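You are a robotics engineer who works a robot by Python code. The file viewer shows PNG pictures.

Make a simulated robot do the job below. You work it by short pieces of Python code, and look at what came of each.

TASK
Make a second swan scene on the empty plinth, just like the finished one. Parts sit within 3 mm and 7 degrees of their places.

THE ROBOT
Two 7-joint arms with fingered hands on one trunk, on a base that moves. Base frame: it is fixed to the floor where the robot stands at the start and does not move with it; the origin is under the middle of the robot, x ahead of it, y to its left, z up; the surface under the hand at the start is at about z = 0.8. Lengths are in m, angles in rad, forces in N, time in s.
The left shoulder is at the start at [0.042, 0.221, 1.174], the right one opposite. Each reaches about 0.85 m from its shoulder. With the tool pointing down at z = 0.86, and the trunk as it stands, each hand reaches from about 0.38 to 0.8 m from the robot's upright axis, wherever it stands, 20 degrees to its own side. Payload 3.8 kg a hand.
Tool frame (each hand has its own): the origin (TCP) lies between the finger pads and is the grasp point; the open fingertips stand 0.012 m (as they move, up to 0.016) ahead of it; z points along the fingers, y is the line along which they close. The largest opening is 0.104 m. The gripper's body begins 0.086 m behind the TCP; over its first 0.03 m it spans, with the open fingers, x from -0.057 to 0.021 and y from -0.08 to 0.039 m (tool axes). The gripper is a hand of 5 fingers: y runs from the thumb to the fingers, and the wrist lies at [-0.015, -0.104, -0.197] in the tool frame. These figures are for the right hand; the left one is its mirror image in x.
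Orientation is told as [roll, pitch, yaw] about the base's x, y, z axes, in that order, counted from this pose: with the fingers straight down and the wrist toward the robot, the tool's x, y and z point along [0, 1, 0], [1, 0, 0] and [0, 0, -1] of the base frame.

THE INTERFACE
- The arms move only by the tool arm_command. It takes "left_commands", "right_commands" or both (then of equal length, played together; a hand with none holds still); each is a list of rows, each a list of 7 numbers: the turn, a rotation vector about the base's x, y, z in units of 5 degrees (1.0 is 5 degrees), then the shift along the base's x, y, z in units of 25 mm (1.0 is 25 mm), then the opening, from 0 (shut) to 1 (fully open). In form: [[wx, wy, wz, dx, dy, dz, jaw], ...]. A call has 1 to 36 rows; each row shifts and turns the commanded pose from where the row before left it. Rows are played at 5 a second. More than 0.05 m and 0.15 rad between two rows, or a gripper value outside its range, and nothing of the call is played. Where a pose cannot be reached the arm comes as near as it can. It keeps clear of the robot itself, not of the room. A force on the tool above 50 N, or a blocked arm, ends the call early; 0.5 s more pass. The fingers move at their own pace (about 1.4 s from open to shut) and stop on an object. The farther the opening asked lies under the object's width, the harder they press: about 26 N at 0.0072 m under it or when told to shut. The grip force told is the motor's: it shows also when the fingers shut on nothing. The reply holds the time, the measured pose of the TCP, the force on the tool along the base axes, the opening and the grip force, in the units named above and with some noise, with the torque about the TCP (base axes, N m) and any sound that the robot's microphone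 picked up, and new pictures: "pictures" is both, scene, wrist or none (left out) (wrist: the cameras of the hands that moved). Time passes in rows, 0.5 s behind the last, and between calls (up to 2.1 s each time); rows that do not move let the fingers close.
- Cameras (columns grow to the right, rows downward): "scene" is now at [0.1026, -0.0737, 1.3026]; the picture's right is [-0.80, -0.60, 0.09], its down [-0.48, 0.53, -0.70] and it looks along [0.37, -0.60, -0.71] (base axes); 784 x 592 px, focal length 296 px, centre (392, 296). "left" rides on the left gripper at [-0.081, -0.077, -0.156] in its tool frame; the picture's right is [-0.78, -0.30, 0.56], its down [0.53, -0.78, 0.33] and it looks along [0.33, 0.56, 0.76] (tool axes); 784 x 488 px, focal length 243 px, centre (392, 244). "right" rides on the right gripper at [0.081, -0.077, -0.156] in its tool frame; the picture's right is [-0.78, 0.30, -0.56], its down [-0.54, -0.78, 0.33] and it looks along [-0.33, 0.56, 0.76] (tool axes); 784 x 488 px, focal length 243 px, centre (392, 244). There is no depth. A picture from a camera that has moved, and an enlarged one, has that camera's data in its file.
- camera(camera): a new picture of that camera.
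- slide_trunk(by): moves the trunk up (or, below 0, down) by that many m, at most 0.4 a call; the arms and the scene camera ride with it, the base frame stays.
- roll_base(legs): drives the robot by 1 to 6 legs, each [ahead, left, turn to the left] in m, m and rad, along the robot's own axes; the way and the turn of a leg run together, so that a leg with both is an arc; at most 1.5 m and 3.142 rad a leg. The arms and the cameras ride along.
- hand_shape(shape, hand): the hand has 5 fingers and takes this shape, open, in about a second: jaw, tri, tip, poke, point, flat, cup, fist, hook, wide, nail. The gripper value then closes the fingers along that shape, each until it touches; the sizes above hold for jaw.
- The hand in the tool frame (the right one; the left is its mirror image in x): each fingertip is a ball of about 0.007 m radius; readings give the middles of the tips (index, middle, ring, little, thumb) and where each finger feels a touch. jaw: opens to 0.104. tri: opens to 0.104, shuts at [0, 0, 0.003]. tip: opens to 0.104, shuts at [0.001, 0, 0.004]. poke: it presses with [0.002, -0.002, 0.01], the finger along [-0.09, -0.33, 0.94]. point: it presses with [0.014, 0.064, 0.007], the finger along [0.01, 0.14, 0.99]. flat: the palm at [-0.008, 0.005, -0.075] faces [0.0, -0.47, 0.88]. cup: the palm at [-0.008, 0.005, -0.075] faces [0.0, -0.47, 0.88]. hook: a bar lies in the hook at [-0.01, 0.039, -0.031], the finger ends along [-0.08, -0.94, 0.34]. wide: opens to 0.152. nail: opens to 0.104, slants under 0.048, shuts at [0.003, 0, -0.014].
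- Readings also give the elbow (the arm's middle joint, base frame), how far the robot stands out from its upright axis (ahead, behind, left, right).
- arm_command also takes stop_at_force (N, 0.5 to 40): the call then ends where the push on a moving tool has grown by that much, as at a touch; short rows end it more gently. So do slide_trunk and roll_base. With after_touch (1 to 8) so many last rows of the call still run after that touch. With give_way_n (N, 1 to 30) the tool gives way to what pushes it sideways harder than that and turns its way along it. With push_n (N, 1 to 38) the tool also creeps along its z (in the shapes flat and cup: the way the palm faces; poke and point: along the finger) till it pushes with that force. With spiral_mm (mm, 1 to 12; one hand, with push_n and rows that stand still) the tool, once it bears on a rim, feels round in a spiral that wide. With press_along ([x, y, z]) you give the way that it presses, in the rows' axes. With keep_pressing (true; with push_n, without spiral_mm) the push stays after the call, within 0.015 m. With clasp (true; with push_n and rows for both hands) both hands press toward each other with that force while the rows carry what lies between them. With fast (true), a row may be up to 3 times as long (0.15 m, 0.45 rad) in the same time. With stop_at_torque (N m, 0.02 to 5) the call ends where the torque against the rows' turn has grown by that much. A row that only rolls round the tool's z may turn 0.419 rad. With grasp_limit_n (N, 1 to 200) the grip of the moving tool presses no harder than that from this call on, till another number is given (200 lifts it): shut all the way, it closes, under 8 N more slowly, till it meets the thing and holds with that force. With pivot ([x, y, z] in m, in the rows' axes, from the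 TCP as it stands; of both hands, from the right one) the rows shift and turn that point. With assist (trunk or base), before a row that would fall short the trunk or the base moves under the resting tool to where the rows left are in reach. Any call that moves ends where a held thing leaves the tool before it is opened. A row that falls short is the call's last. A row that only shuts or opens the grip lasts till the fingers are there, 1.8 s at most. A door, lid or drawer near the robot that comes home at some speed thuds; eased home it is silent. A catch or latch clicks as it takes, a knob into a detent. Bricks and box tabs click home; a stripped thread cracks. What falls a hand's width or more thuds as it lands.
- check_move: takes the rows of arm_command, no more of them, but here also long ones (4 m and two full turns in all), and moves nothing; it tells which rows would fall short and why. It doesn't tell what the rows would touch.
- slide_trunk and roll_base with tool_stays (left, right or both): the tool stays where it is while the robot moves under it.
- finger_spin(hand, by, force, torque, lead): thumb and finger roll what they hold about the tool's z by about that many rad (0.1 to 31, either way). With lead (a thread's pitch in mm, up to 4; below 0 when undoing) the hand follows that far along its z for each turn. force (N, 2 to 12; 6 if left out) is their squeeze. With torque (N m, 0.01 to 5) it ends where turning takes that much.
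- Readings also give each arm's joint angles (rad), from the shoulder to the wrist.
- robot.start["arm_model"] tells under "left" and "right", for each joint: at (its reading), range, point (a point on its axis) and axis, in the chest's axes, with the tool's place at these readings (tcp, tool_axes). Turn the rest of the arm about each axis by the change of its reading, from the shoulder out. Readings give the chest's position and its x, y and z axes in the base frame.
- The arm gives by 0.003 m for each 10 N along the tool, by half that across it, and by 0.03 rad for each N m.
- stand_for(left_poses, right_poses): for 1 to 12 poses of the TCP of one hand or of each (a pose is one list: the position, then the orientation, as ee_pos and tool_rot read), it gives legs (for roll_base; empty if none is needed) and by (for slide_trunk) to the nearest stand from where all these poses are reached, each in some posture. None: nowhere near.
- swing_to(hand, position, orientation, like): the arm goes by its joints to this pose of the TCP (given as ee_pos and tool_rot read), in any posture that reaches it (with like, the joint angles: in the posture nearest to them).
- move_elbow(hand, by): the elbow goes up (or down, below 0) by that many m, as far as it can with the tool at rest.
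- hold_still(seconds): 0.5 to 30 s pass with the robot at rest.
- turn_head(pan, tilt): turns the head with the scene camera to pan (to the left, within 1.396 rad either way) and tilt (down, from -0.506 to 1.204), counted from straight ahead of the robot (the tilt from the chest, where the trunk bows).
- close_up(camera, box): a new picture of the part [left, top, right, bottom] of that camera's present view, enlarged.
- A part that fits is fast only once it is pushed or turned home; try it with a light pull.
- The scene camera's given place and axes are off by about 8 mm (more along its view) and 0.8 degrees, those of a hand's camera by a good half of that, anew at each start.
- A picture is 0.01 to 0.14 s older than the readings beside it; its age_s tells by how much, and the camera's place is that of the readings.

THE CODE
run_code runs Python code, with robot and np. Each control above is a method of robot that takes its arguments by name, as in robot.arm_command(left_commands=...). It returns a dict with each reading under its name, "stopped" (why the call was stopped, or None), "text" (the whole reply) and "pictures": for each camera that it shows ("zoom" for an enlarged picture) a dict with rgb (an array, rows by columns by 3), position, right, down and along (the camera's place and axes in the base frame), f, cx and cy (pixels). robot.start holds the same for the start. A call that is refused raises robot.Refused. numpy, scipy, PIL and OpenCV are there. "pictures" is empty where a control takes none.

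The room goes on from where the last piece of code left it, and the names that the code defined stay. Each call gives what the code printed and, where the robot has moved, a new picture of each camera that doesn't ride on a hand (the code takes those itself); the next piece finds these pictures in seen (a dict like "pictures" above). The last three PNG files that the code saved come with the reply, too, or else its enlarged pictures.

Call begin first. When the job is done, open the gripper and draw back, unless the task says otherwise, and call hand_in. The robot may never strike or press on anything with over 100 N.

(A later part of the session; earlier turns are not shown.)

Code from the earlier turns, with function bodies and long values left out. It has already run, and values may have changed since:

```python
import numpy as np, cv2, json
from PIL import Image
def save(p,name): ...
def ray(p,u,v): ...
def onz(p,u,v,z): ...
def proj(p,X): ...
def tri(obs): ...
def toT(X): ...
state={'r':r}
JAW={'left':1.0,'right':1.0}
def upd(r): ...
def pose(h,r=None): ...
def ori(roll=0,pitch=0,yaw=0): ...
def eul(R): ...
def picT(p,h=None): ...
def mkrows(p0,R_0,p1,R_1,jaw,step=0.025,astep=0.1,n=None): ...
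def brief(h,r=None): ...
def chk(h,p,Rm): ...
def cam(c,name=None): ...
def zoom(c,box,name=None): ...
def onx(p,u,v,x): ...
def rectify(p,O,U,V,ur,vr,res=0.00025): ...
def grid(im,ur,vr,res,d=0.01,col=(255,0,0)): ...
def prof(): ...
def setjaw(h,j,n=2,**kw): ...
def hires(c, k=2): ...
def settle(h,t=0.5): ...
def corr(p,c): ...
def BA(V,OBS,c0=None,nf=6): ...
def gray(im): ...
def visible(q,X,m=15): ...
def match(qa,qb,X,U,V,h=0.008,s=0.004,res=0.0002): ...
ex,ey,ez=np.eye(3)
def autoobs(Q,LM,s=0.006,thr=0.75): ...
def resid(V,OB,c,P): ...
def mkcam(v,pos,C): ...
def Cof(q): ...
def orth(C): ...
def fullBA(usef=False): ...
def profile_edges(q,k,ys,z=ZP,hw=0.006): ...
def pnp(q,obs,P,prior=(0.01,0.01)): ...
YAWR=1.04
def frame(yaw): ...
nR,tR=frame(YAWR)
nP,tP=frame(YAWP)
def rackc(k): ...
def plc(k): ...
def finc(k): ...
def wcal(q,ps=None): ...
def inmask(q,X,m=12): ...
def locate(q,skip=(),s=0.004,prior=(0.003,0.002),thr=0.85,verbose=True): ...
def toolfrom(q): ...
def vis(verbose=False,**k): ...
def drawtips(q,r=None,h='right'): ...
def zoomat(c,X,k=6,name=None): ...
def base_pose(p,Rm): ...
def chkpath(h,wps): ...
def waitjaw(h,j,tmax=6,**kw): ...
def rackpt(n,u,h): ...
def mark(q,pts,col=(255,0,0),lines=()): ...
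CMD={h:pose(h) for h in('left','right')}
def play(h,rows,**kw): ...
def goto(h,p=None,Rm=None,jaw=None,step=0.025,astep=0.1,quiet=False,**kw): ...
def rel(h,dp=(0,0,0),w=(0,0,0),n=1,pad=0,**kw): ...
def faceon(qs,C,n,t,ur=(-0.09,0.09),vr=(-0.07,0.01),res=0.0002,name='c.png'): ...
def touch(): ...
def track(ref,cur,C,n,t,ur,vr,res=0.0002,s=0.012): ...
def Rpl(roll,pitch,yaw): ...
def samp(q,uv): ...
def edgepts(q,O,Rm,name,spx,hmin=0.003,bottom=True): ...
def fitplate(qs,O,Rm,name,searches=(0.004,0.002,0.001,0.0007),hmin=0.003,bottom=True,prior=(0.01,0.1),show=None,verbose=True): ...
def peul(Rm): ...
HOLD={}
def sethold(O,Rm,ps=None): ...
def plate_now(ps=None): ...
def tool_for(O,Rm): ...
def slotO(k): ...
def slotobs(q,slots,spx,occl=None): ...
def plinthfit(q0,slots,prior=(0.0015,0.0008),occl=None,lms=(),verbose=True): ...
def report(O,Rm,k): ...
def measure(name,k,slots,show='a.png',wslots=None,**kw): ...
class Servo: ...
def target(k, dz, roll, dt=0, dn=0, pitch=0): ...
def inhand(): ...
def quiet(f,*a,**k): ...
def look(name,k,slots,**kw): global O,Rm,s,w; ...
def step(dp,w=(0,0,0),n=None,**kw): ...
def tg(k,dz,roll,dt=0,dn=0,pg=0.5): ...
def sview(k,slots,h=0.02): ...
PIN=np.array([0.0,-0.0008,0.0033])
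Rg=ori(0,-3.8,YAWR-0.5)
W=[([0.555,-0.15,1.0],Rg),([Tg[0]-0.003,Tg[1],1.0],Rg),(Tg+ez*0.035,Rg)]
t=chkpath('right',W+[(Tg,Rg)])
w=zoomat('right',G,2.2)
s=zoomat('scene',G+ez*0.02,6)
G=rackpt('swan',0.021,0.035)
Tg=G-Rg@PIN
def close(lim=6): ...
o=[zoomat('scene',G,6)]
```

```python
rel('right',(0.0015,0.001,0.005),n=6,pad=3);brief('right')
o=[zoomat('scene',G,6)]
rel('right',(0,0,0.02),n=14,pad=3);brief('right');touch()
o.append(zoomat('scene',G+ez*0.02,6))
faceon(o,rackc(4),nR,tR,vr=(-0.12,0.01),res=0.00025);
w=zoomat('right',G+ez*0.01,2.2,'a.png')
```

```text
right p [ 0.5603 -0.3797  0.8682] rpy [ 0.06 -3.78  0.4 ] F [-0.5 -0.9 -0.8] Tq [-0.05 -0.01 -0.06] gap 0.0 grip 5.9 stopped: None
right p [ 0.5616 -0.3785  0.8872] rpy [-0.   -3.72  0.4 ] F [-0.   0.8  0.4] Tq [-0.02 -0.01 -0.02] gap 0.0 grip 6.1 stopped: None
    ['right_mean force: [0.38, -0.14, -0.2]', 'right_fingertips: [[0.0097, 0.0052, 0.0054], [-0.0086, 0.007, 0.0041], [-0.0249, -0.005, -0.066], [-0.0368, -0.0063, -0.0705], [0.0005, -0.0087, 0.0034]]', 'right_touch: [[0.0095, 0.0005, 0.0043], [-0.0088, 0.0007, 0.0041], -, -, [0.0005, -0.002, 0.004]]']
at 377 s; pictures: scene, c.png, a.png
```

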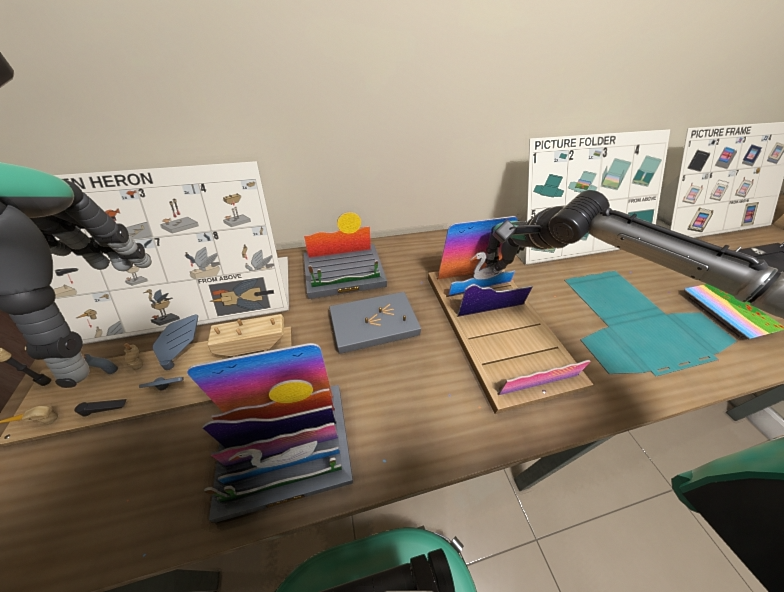

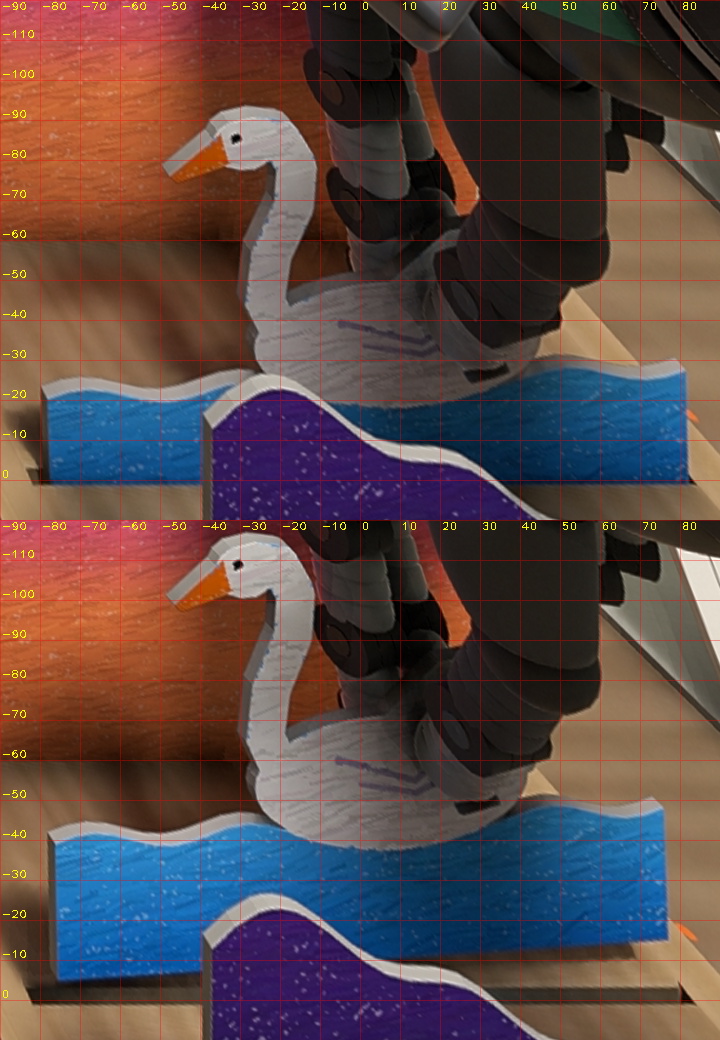

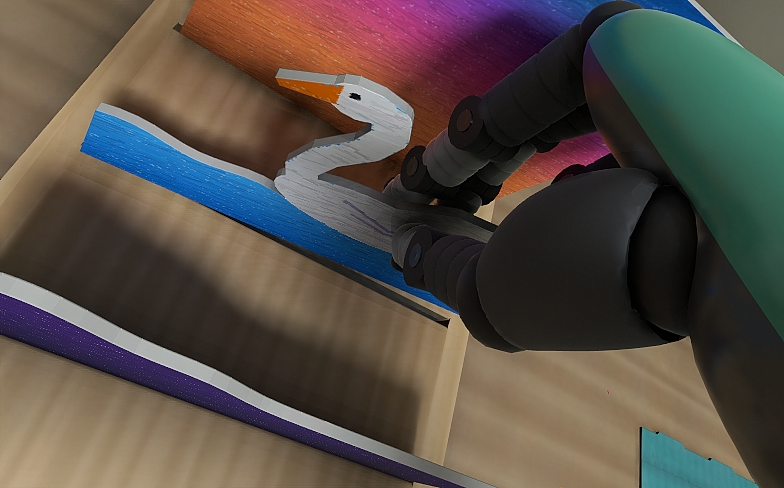

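```python
rel('right',(-0.003,0,0.05),n=8,pad=2);brief('right')
O=rackc(4)-nR*0.0045+ez*0.061-tR*0.001;Rm=Rpl(-1.5,0,YAWR+3.5)
s=zoomat('scene',O+ez*0.02,6);w=zoomat('right',O+ez*0.025,2.2)
O,Rm=fitplate([w,s],O,Rm,'swan',show='a.png',searches=(0.006,0.004,0.002,0.001,0.0007));print(O,peul(Rm));sethold(O,Rm);print(inhand())
```

```text
right p [ 0.5588 -0.3793  0.9375] rpy [-0.   -3.61  0.4 ] F [-0.3  0.1  0.1] Tq [0.   0.01 0.  ] gap 0.0 grip 6.5 stopped: None
fit [('rL', 14, -0.07, 0.08), ('rB', 23, 0.04, 0.04), ('sL', 14, 0.02, 0.05), ('sR', 14, 0.04, 0.04), ('sB', 31, -0.01, 0.04)]
[ 0.5524 -0.3583  0.8814] [0.5009 1.8253 4.7193]
(array([21.07, -9.78, 55.57]), array([0.77, 5.42, 4.34]))
at 379 s; pictures: scene, a.png
```

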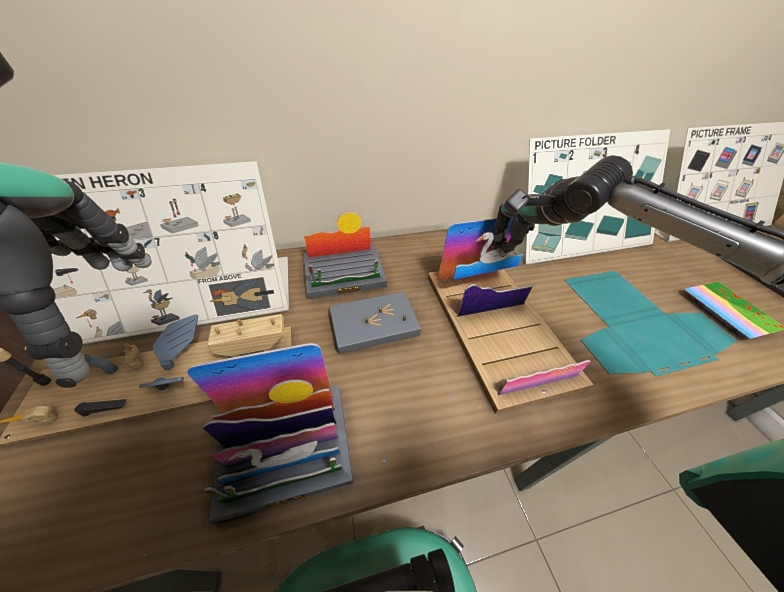

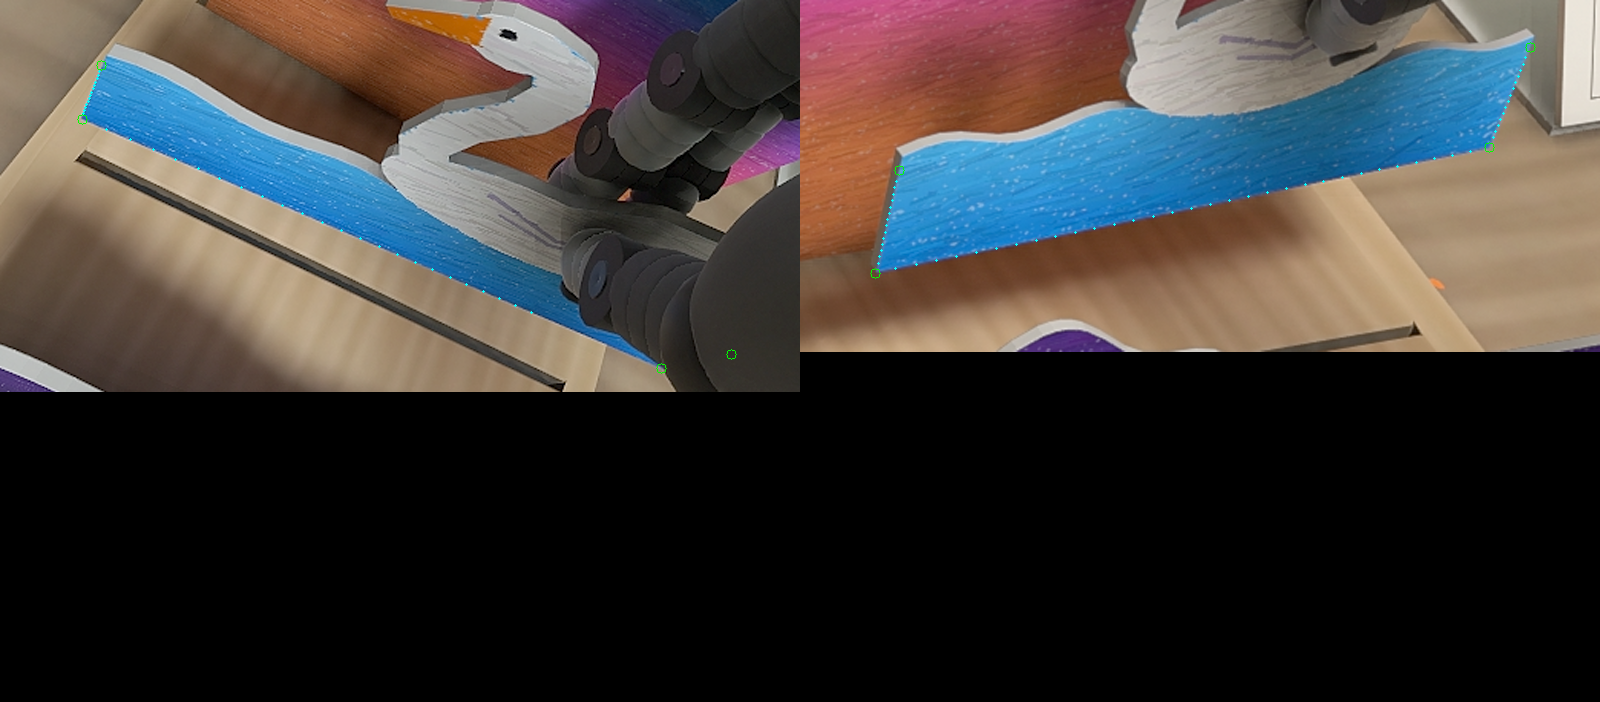

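```python
p,Rt=CMD['right']
pH,RH=tool_for(*target(1,0.012,-3.5,-0.003));print(pH,eul(RH))
W=[([0.555,-0.37,0.975],Rt),([0.555,-0.16,0.975],Rt),([0.60,pH[1],0.975],RH),([pH[0],pH[1],0.975],RH),(pH,RH)]
t=chkpath('right',W);print(t)
if t.startswith('every'):
    for i,(p,Rt) in enumerate(W):
        r=goto('right',p,Rt,step=0.012 if i<4 else 0.006,**({'stop_at_force':3} if i==4 else {}))
        if r['stopped']:break
    touch()
    SV=Servo();look('swan',1,range(1,5),searches=(0.006,0.004,0.002,0.001,0.0007));print(inhand())
```

```text
[ 0.6734 -0.0834  0.8957] [-3.8715 -5.7183 -2.8395]
every row is in reach
right p [ 0.555  -0.3671  0.9742] rpy [-0.   -3.72  0.4 ] F [-0.4  0.1 -0.1] Tq [-0.02  0.   -0.01] gap 0.0 grip 6.0 stopped: None
right p [ 0.5545 -0.1581  0.9735] rpy [-0.11 -3.72  0.34] F [ 0.4 -0.2 -0.5] Tq [-0.01  0.02  0.01] gap 0.0 grip 6.1 stopped: None
right p [ 0.5998 -0.0834  0.9755] rpy [-4.01 -5.61 -2.69] F [ 0.2 -0.6 -0.5] Tq [-0.    0.01 -0.04] gap 0.0 grip 6.2 stopped: None
right p [ 0.6711 -0.0821  0.9742] rpy [-4.01 -5.61 -2.69] F [-0.9  0.2 -0.9] Tq [-0.02  0.    0.  ] gap 0.0 grip 6.2 stopped: None
right p [ 0.6733 -0.0833  0.8961] rpy [-4.07 -5.67 -2.86] F [-0.2  1.6  0. ] Tq [-0.    0.01 -0.01] gap 0.0 grip 5.8 stopped: None
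    ['right_fingertips: [[0.0108, 0.0043, 0.0037], [-0.0092, 0.0072, 0.0035], [-0.0249, -0.005, -0.066], [-0.0368, -0.0063, -0.0705], [0.0005, -0.0087, 0.0034]]', 'right_touch: [[0.0091, -0.0014, 0.0041], [-0.0089, 0.0006, 0.0035], -, -, [0.0009, -0.0028, 0.0029]]']
   fit [('rL', 12, -0.01, 0.04), ('rB', 22, 0.0, 0.05), ('sL', 14, -1.42, 1.42), ('sR', 14, 0.02, 0.05), ('sB', 31, -0.0, 0.05)]
 foot L (dn,dt,dz) [-3.73 -2.82 15.49]  R [ 1.53 -2.5  24.05]  rpy [-3.07 -2.84  2.04]
(array([ 20.66, -10.  ,  53.63]), array([1.57, 2.38, 6.12]))
at 392 s; pictures: scene, a.png
```

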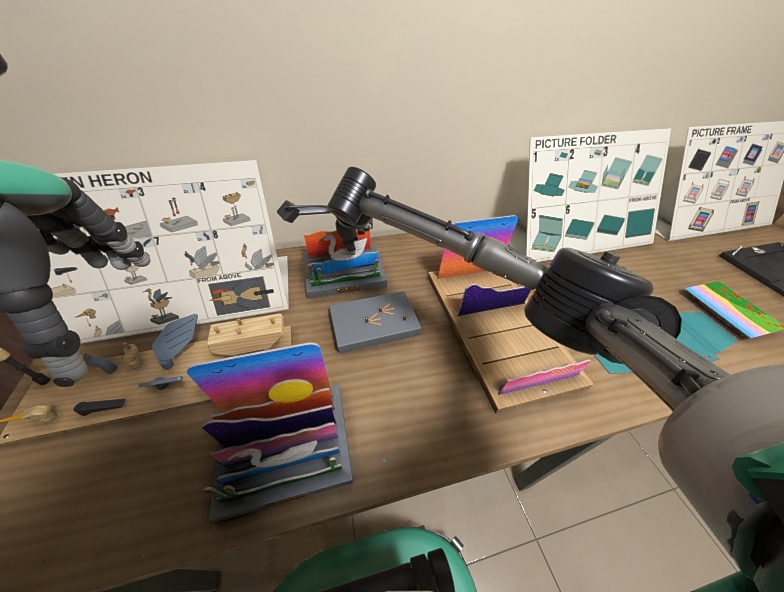

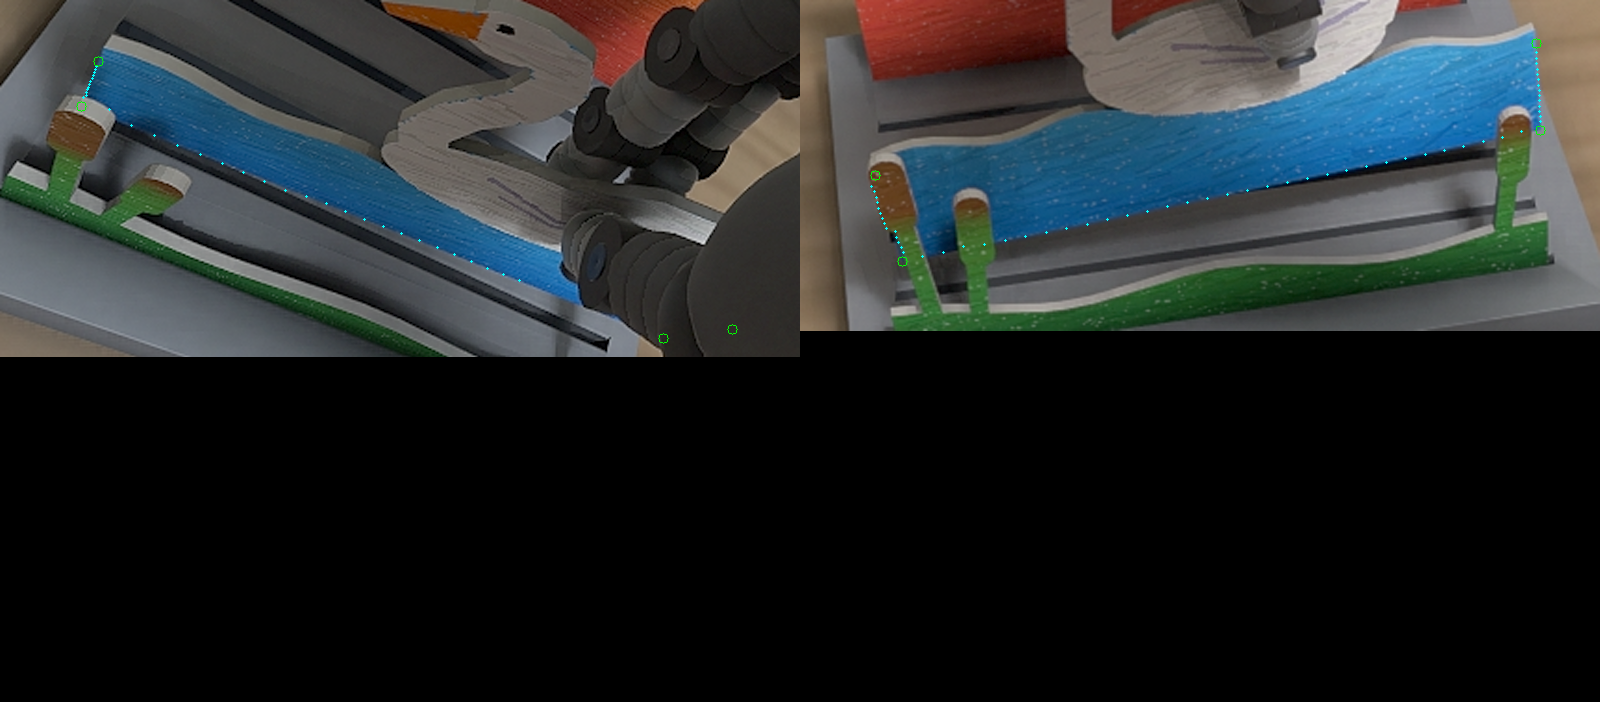

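```python
def top_h(name,u):
    u=u*1000
    if abs(u)>83:return -1
    if name=='reeds':
        h=62 if u<-67 else 48 if -65<u<-51 else 50 if 63<u<78 else 16
    elif name=='swan': h=89 if -52<u<-9 else 62 if -9<=u<57 else 22
    elif name=='lake': h=52
    elif name=='hill': h=np.interp(u,[-80,-65,-45,-25,-5,80],[87,94,83,78,62,60])
    elif name=='sun': h=max(72,86+np.sqrt(max(0,31**2-(u-29)**2)) if abs(u-29)<31 else 0)
    else: h=157
    return h/1000
PLACED={0:'reeds',5:'sun'}
def occl(q,X):
    o=q['position'];d=np.array(X)-o
    for k,name in PLACED.items():
        for off in (-0.002,0.002):
            t=((plc(k)+nP*off-o)@nP)/(d@nP)
            if 0<t<1:
                Y=o+d*t-plc(k)
                if Y[2]<top_h(name,-Y@tP)+0.002:return True
    return False
if 'inmask0' not in globals(): inmask0=inmask
def inmask(q,X,m=12): return inmask0(q,X,m) and not occl(q,X)
def tg(k,dz,roll,dt=0,dn=0,tp=-3.8): return target(k,dz,roll,dt,dn,pitch=peul(SV.R)[1]+tp-eul(SV.Rt)[1])
look('swan',1,range(1,5));print(inhand())
SV.go(*tg(1,0.006,-3.5,-0.003));o=look('swan',1,range(1,5));print(inhand())
SV.go(*tg(1,0.0035,-3.5,-0.003));o=look('swan',1,range(1,5));print(inhand())
```

```text
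fit [('rL', 9, -0.01, 0.02), ('rB', 20, 0.01, 0.03), ('sR', 8, 0.03, 0.08), ('sB', 24, 0.0, 0.05)]
 foot L (dn,dt,dz) [-3.78 -2.75 15.53]  R [ 1.77 -2.45 23.52]  rpy [-2.87 -3.29  2.15]
(array([20.71, -9.93, 53.87]), array([1.77, 1.93, 6.21]))
cmd [ 2.18  0.21 -8.53] [-0.7   1.85 -2.18] F [ 0.34 -0.   -0.11] stopped None
   fit [('rL', 14, -0.0, 0.03), ('rB', 22, 0.0, 0.02), ('sR', 3, 0.03, 0.03), ('sB', 24, 0.0, 0.02)]
 foot L (dn,dt,dz) [ 3.53 -2.97  4.36]  R [-0.76 -2.52 15.66]  rpy [-4.05 -0.8  -1.48]
(array([20.74, -9.15, 54.51]), array([0.94, 2.9 , 4.55]))
cmd [-0.39 -0.58 -2.01] [0.55 0.28 1.49] F [-0.4  -0.12 -0.08] stopped None
   fit [('rL', 9, 0.0, 0.01), ('rB', 20, 0.0, 0.04), ('sR', 3, -0.01, 0.02), ('sB', 24, 0.01, 0.03)]
 foot L (dn,dt,dz) [-0.19 -3.52  2.2 ]  R [-1.23 -3.17 12.61]  rpy [-3.73 -0.26 -0.36]
(array([20.67, -9.25, 54.26]), array([0.72, 3.18, 4.43]))
at 395 s; pictures: scene, a.png
```

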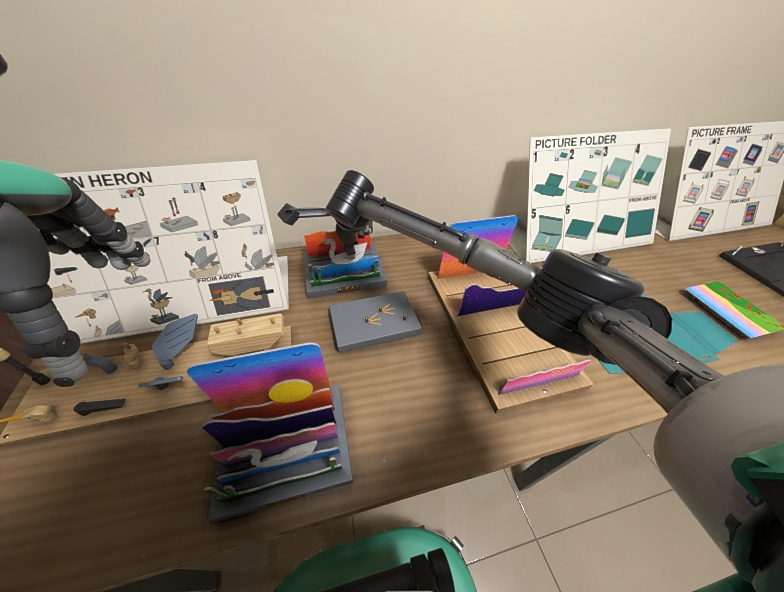

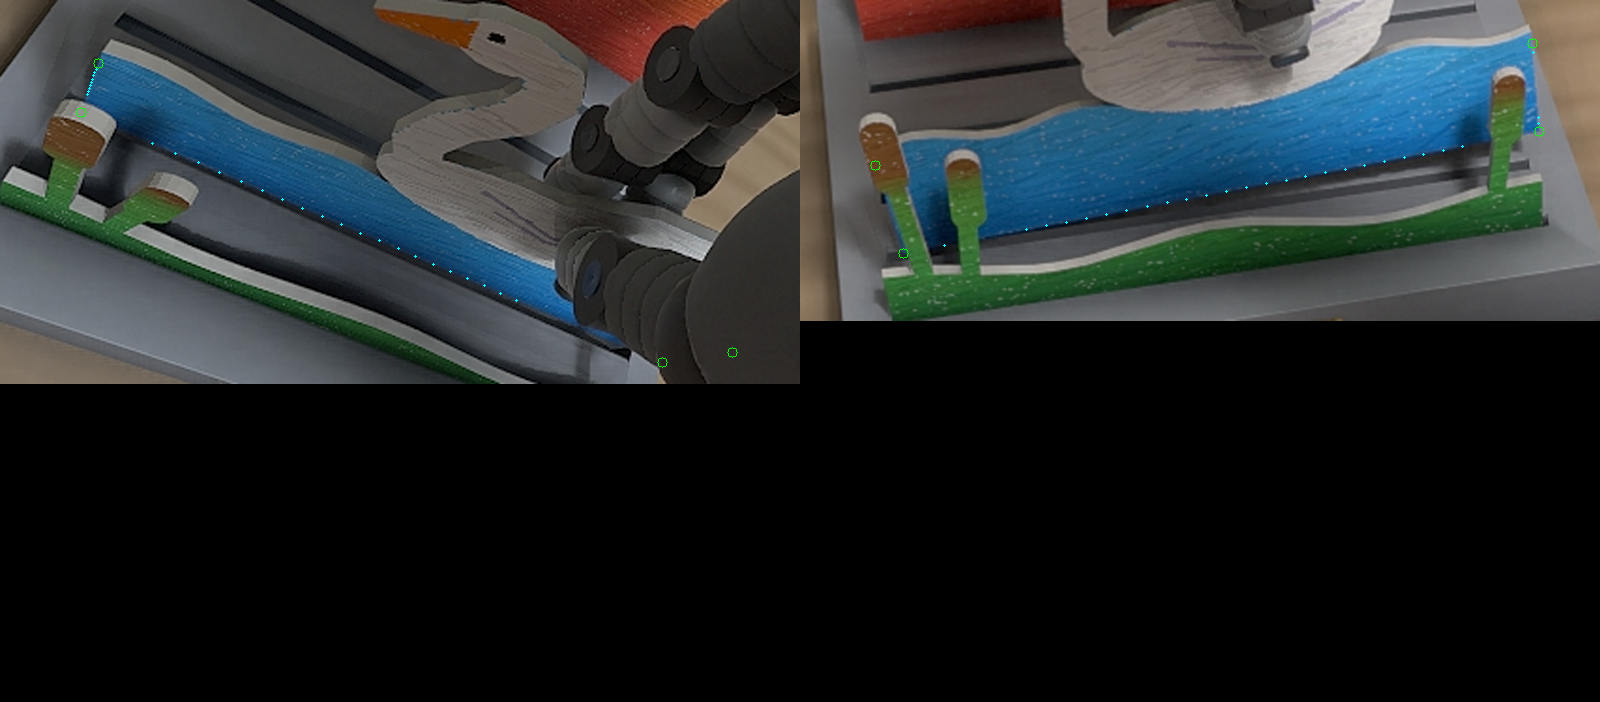

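```python
SV.go(*tg(1,-0.002,-3.6,-0.003),stop_at_force=3);o=look('swan',1,range(1,5),hmin=0.005);print(inhand())
```

```text
cmd [ 0.29  0.02 -5.33] [ 0.13 -0.04  0.36] F [ 0.13  0.14 -0.3 ] stopped None
   fit [('rL', 7, -0.0, 0.0), ('rB', 20, -0.0, 0.04), ('sB', 16, -0.0, 0.04)]
 foot L (dn,dt,dz) [-0.05 -2.28 -2.44]  R [-0.04 -1.98  7.38]  rpy [-3.52  0.36 -0.02]
(array([20.73, -9.15, 54.6 ]), array([0.71, 3.85, 4.47]))
at 396 s; pictures: scene, a.png
```

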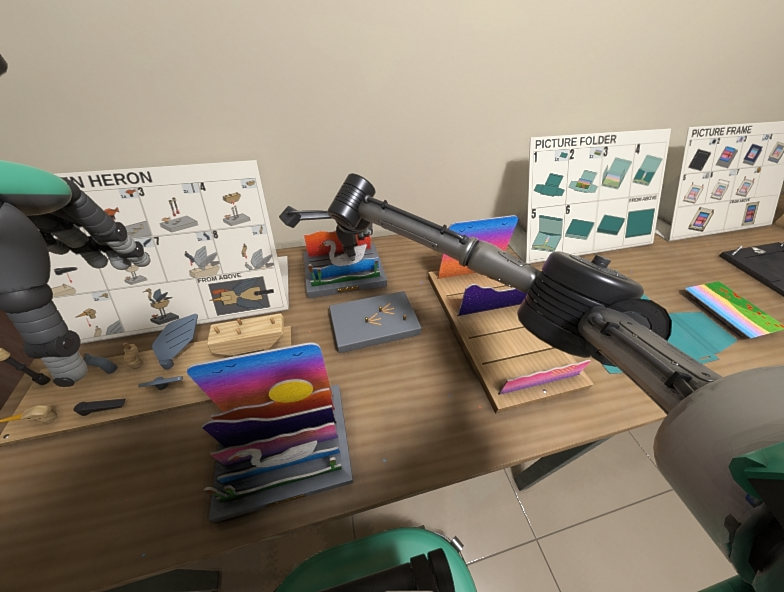

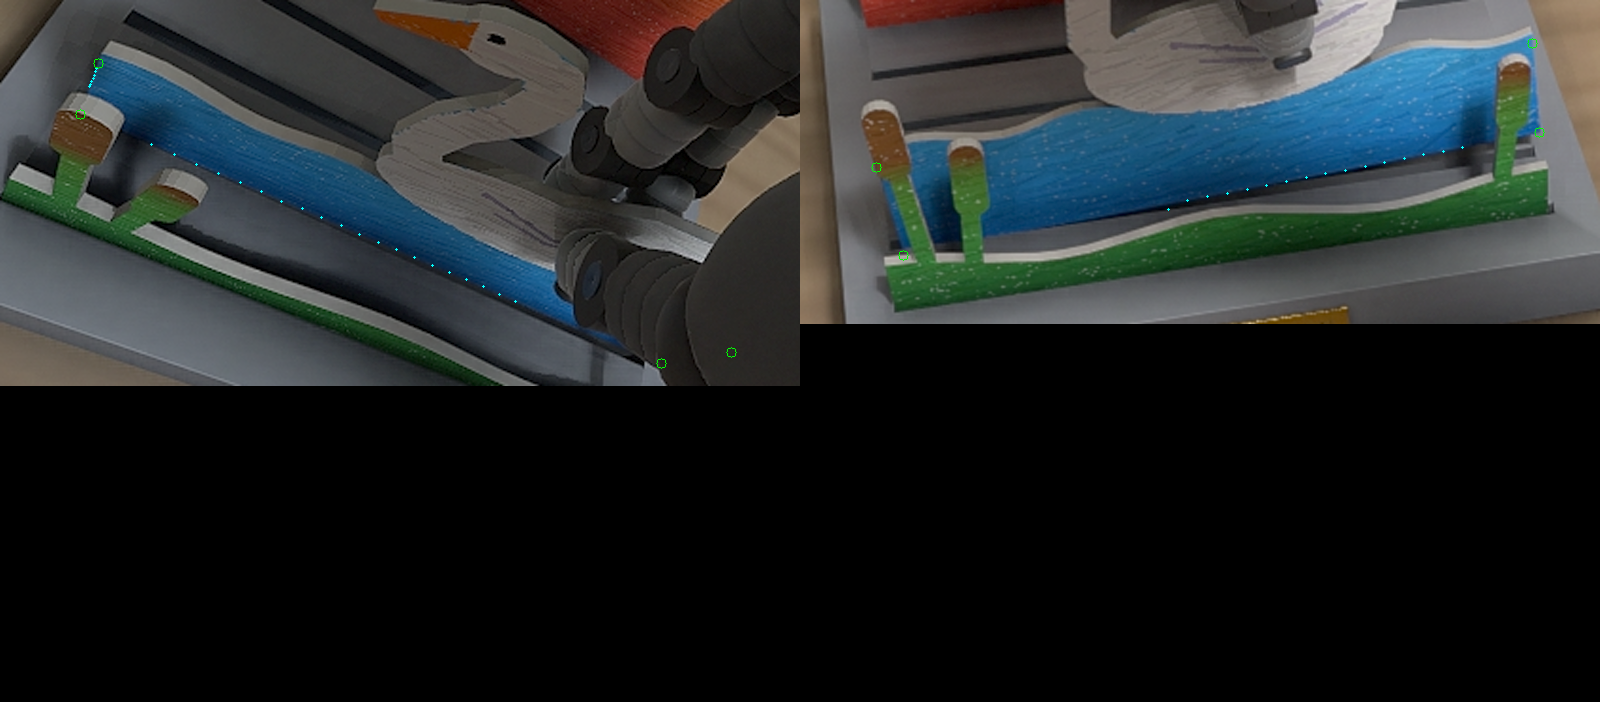

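```python
def goassume(O,Rm,**kw):
    r=SV.go(O,Rm,**kw);SV.R=Rm;SV.Rt=Rm@HOLD['R'].T;return r
pp=peul(SV.R)[1]
goassume(*target(1,-0.004,-3.0,0.0003,pitch=pp),stop_at_force=3)
o=[sview(1,range(2,5))]
goassume(*target(1,-0.006,0.0,0.0002,pitch=pp),n=8,stop_at_force=3)
o.append(sview(1,range(2,5)));brief('right')
faceon(o,plc(1),nP,tP,vr=(-0.1,0.01));
```

```text
cmd [-0.15  2.52 -2.63] [0.52 0.01 0.02] F [ 0.06  0.19 -0.11] stopped None
cmd [ 0.05 -3.02 -7.19] [ 3.    0.06 -0.02] F [-0.05 -0.33 -0.07] stopped None
right p [ 0.6731 -0.0838  0.8712] rpy [-0.52 -3.5  -3.15] F [-0.1  1.1 -0.5] Tq [-0.    0.01  0.02] gap 0.0 grip 5.7 stopped: None
at 399 s; pictures: scene, c.png
```

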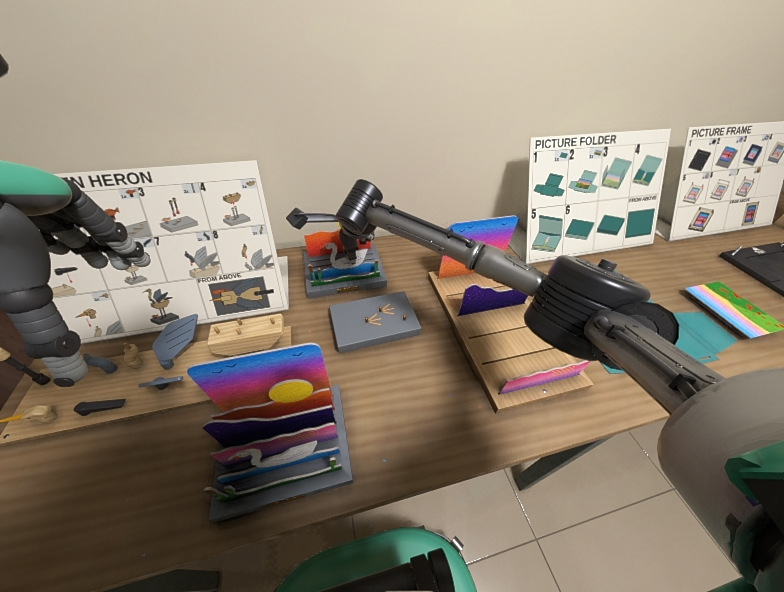

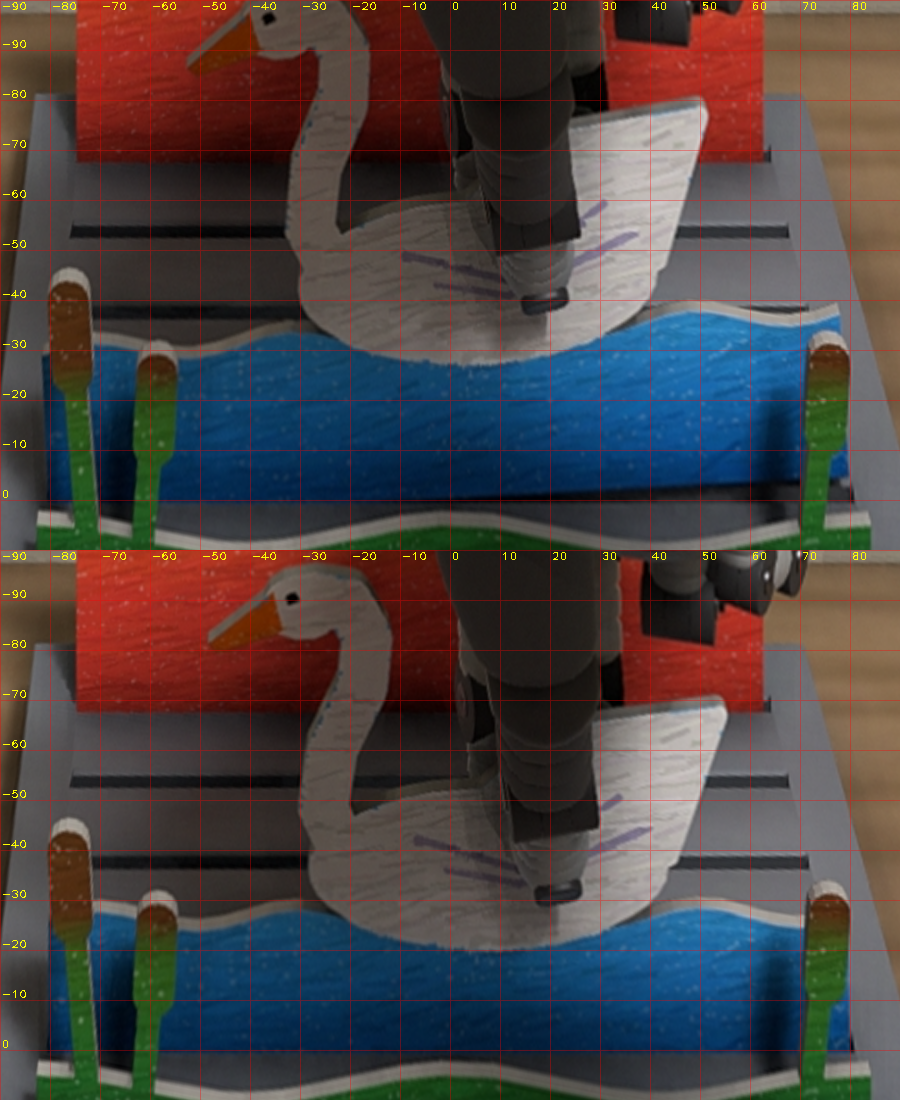

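```python
step((0,0,-7),n=10,stop_at_force=2);brief('right')
o=[sview(1,range(2,5))]
waitjaw('right',0.1)
rel('right',(0,0,0.03),n=10,stop_at_force=3);rel('right',(0,0,0.06),n=5);brief('right')
PLACED[1]='swan'
o.append(sview(1,range(2,5)))
faceon(o,plc(1),nP,tP,vr=(-0.1,0.01));
w=plinthfit(zoomat('right',plc(2),2,'a.png'),range(2,5))
```

```text
step [ 0.  0. -7.] (0, 0, 0) F [-0.27  0.35  1.08] stopped stopped in row 12 (right hand): the force on the tool changed by as much as was asked; the commanded pose now lies on the row's line, as far along as the tool got
right p [ 0.6748 -0.0834  0.864 ] rpy [-0.46 -3.61 -3.15] F [0.2 0.2 1.5] Tq [-0.   -0.01  0.02] gap 0.0 grip 5.8 stopped: stopped in row 12 (right hand): the force on the tool changed by as much as was asked; the commanded pose now lies on the row's line, as far along as the tool got
gap 0.0095 grip 0.0 tips [[9.6, 13.7, 3.3], [-7.5, 11.5, 3.8], [-24.7, -7.3, -56.5], [-36.1, -7.5, -62.2], [0.2, -13.8, 2.3]]
right p [ 0.674  -0.0849  0.9546] rpy [-0.52 -3.5  -3.09] F [-0.2  0.   0.2] Tq [ 0.01 -0.    0.01] gap 0.0095 grip 0.0 stopped: None
 loc right lines 27 ends 3 lms 0 c [-0.13 -0.35  1.78 -0.48 -0.31 -0.07] med mm 0.008
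at 410 s; pictures: scene, c.png, a.png
```

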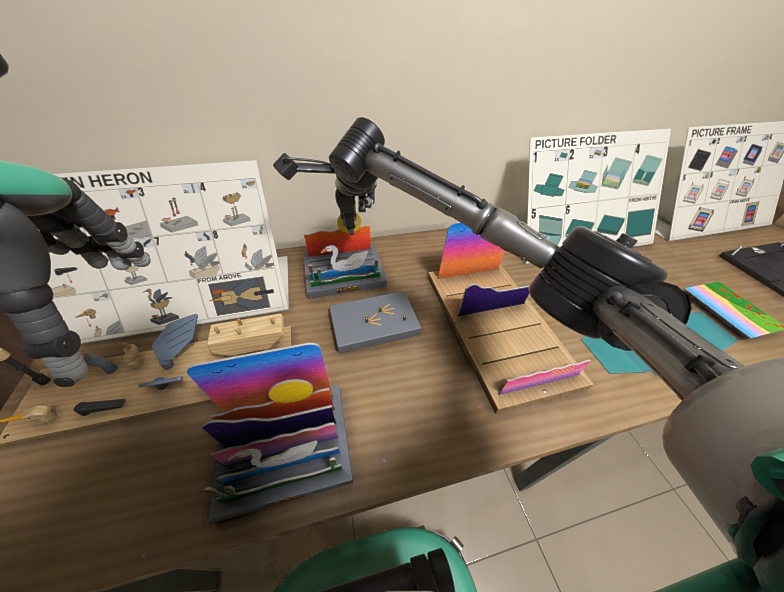

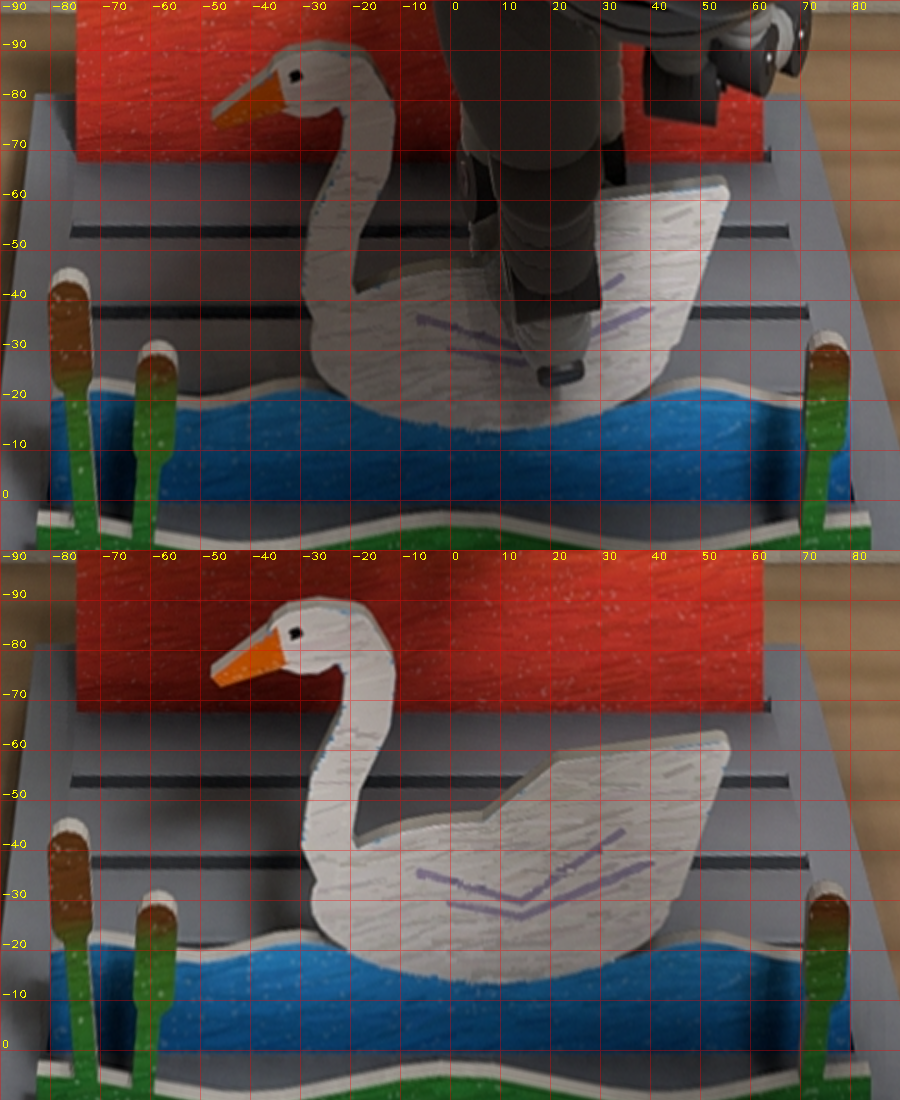

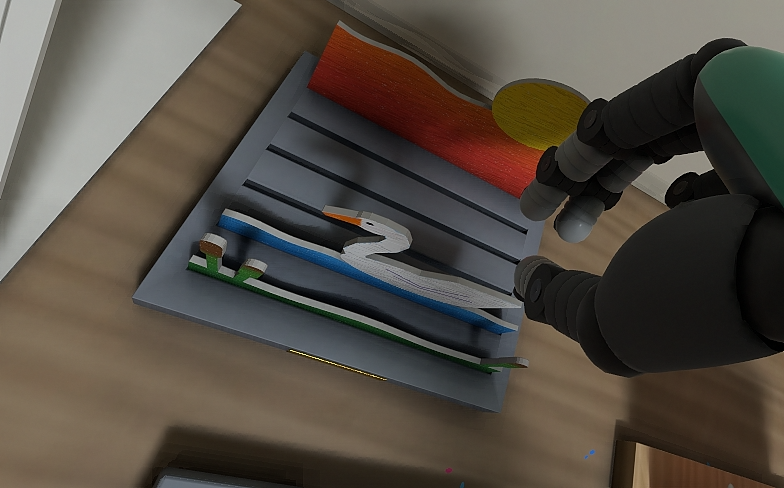

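```python
Rg=ori(4,-3.8,YAWR-1.5)
goto('right',[0.60,-0.13,1.0],Rg);goto('right',[0.45,-0.22,0.98],Rg)
r=upd(robot.slide_trunk(by=0.12));print(r['text']);CMD={h:pose(h) for h in('left','right')}
G=rackpt('lake',0.0035,0.037);Tg=G-Rg@PIN;print(Tg)
W=[([0.42,-0.30,0.95],Rg),([Tg[0],Tg[1],0.93],Rg),(Tg+ez*0.03,Rg)]
t=chkpath('right',W+[(Tg,Rg)]);print(t)
```

```text
right p [ 0.5993 -0.1313  0.9993] rpy [ 3.72 -4.13 -0.4 ] F [-0.4  0.8  0.7] Tq [-0.01 -0.02  0.  ] gap 0.0095 grip 0.0 stopped: None
right p [ 0.4503 -0.2213  0.9807] rpy [ 4.01 -3.72 -0.46] F [ 0.9  0.1 -0.3] Tq [-0.02  0.02  0.  ] gap 0.0095 grip 0.0 stopped: None
time_s: 416.2
left_ee_pos: [0.3675, -0.0201, 1.24]
left_tool_rot: [-0.002, 0.0, -0.451]
left_wrist_force: [0.1, 0.5, 0.0]
left_wrist_torque: [0.03, -0.03, 0.04]
left_finger_gap: 0.1036
left_grip_force: 0.1
left_shape: jaw
left_fingertips: [[-0.0065, 0.0583, 0.0032], [0.0107, 0.0597, 0.0042], [0.0276, 0.0603, 0.0005], [0.0433, 0.0579, -0.019], [0.0001, -0.0598, 0.0018]]
left_joint angles: [1.454, 0.96, -0.857, 2.442, 1.312, -1.902, 1.281]
left_elbow: [0.3806, 0.3159, 1.2885]
right_ee_pos: [0.309, -0.3947, 1.1]
right_tool_rot: [0.072, -0.065, -0.461]
right_wrist_force: [0.6, -0.2, -0.6]
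right_wrist_torque: [-0.03, -0.01, 0.03]
right_finger_gap: 0.0095
right_grip_force: 0.1
right_shape: tri
right_fingertips: [[0.0096, 0.0137, 0.0033], [-0.008, 0.0132, 0.0041], [-0.0247, -0.0073, -0.0565], [-0.0361, -0.0075, -0.0622], [0.0002, -0.0138, 0.0023]]
right_joint angles: [0.682, 1.166, -0.604, 2.271, 0.862, -1.353, 0.934]
right_elbow: [-0.1058, -0.4844, 1.2066]
trunk travel left (down, up): [-0.366, 0.091]
robot x, y, heading: [0.0013, 0.002, -0.452]
stands out: [0.5, 0.365, 0.516, 0.56]
chest position: [-0.0204, 0.01, 1.2948]
chest axes: [[0.9001, -0.435, -0.0237], [0.4351, 0.9004, 0.0], [0.0214, -0.0103, 0.9997]]
head pan, tilt: [-0.251, 0.698]
[ 0.3195 -0.3662  0.8599]
every row is in reach
at 416 s; pictures: scene
```

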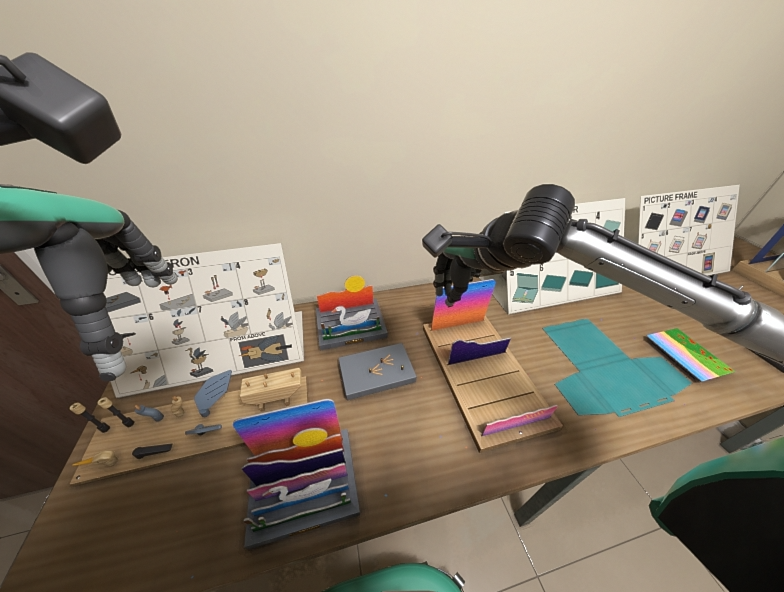

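```python
waitjaw('right',0.14)
for i,(p,Rt) in enumerate(W):
    r=goto('right',p,Rt,step=0.02 if i<2 else 0.008,**({'stop_at_force':3} if i==2 else {}))
    if r['stopped']:break
w=zoomat('right',G,2.2);s=zoomat('scene',G+ez*0.02,6)
faceon([s,w],rackc(0),nR,tR,vr=(-0.07,0.01))
w['rgb']=drawtips(w);Image.fromarray(mark(w,[G-nR*0.0015])).save('a.png');s['rgb']=drawtips(s);Image.fromarray(mark(s,[G-nR*0.0015])).save('b.png')
print(state['r']['right_joint angles'],state['r']['right_elbow'])
```

```text
gap 0.0127 grip 0.2 tips [[9.2, 15.6, 3.9], [-8.1, 14.1, 4.2], [-24.7, -7.3, -56.5], [-36.1, -7.5, -62.2], [-0.1, -16.5, 3.5]]
right p [ 0.4207 -0.2985  0.9504] rpy [ 4.13 -3.72 -0.46] F [-0.4  1.1  0. ] Tq [-0.02 -0.01  0.02] gap 0.0127 grip 0.0 stopped: None
right p [ 0.3187 -0.3657  0.929 ] rpy [ 3.67 -3.67 -0.46] F [ 0.3  0.3 -0.7] Tq [-0.06  0.05  0.  ] gap 0.0127 grip 0.0 stopped: None
right p [ 0.3201 -0.3667  0.8889] rpy [ 3.55 -3.67 -0.46] F [ 0.7 -0.   0.1] Tq [-0.02  0.01  0.05] gap 0.0127 grip 0.1 stopped: None
[0.312, 1.766, -1.189, 2.213, -0.124, -0.422, 1.801] [-0.2057, -0.4744, 1.3235]
at 425 s; pictures: scene, c.png, a.png, b.png
```

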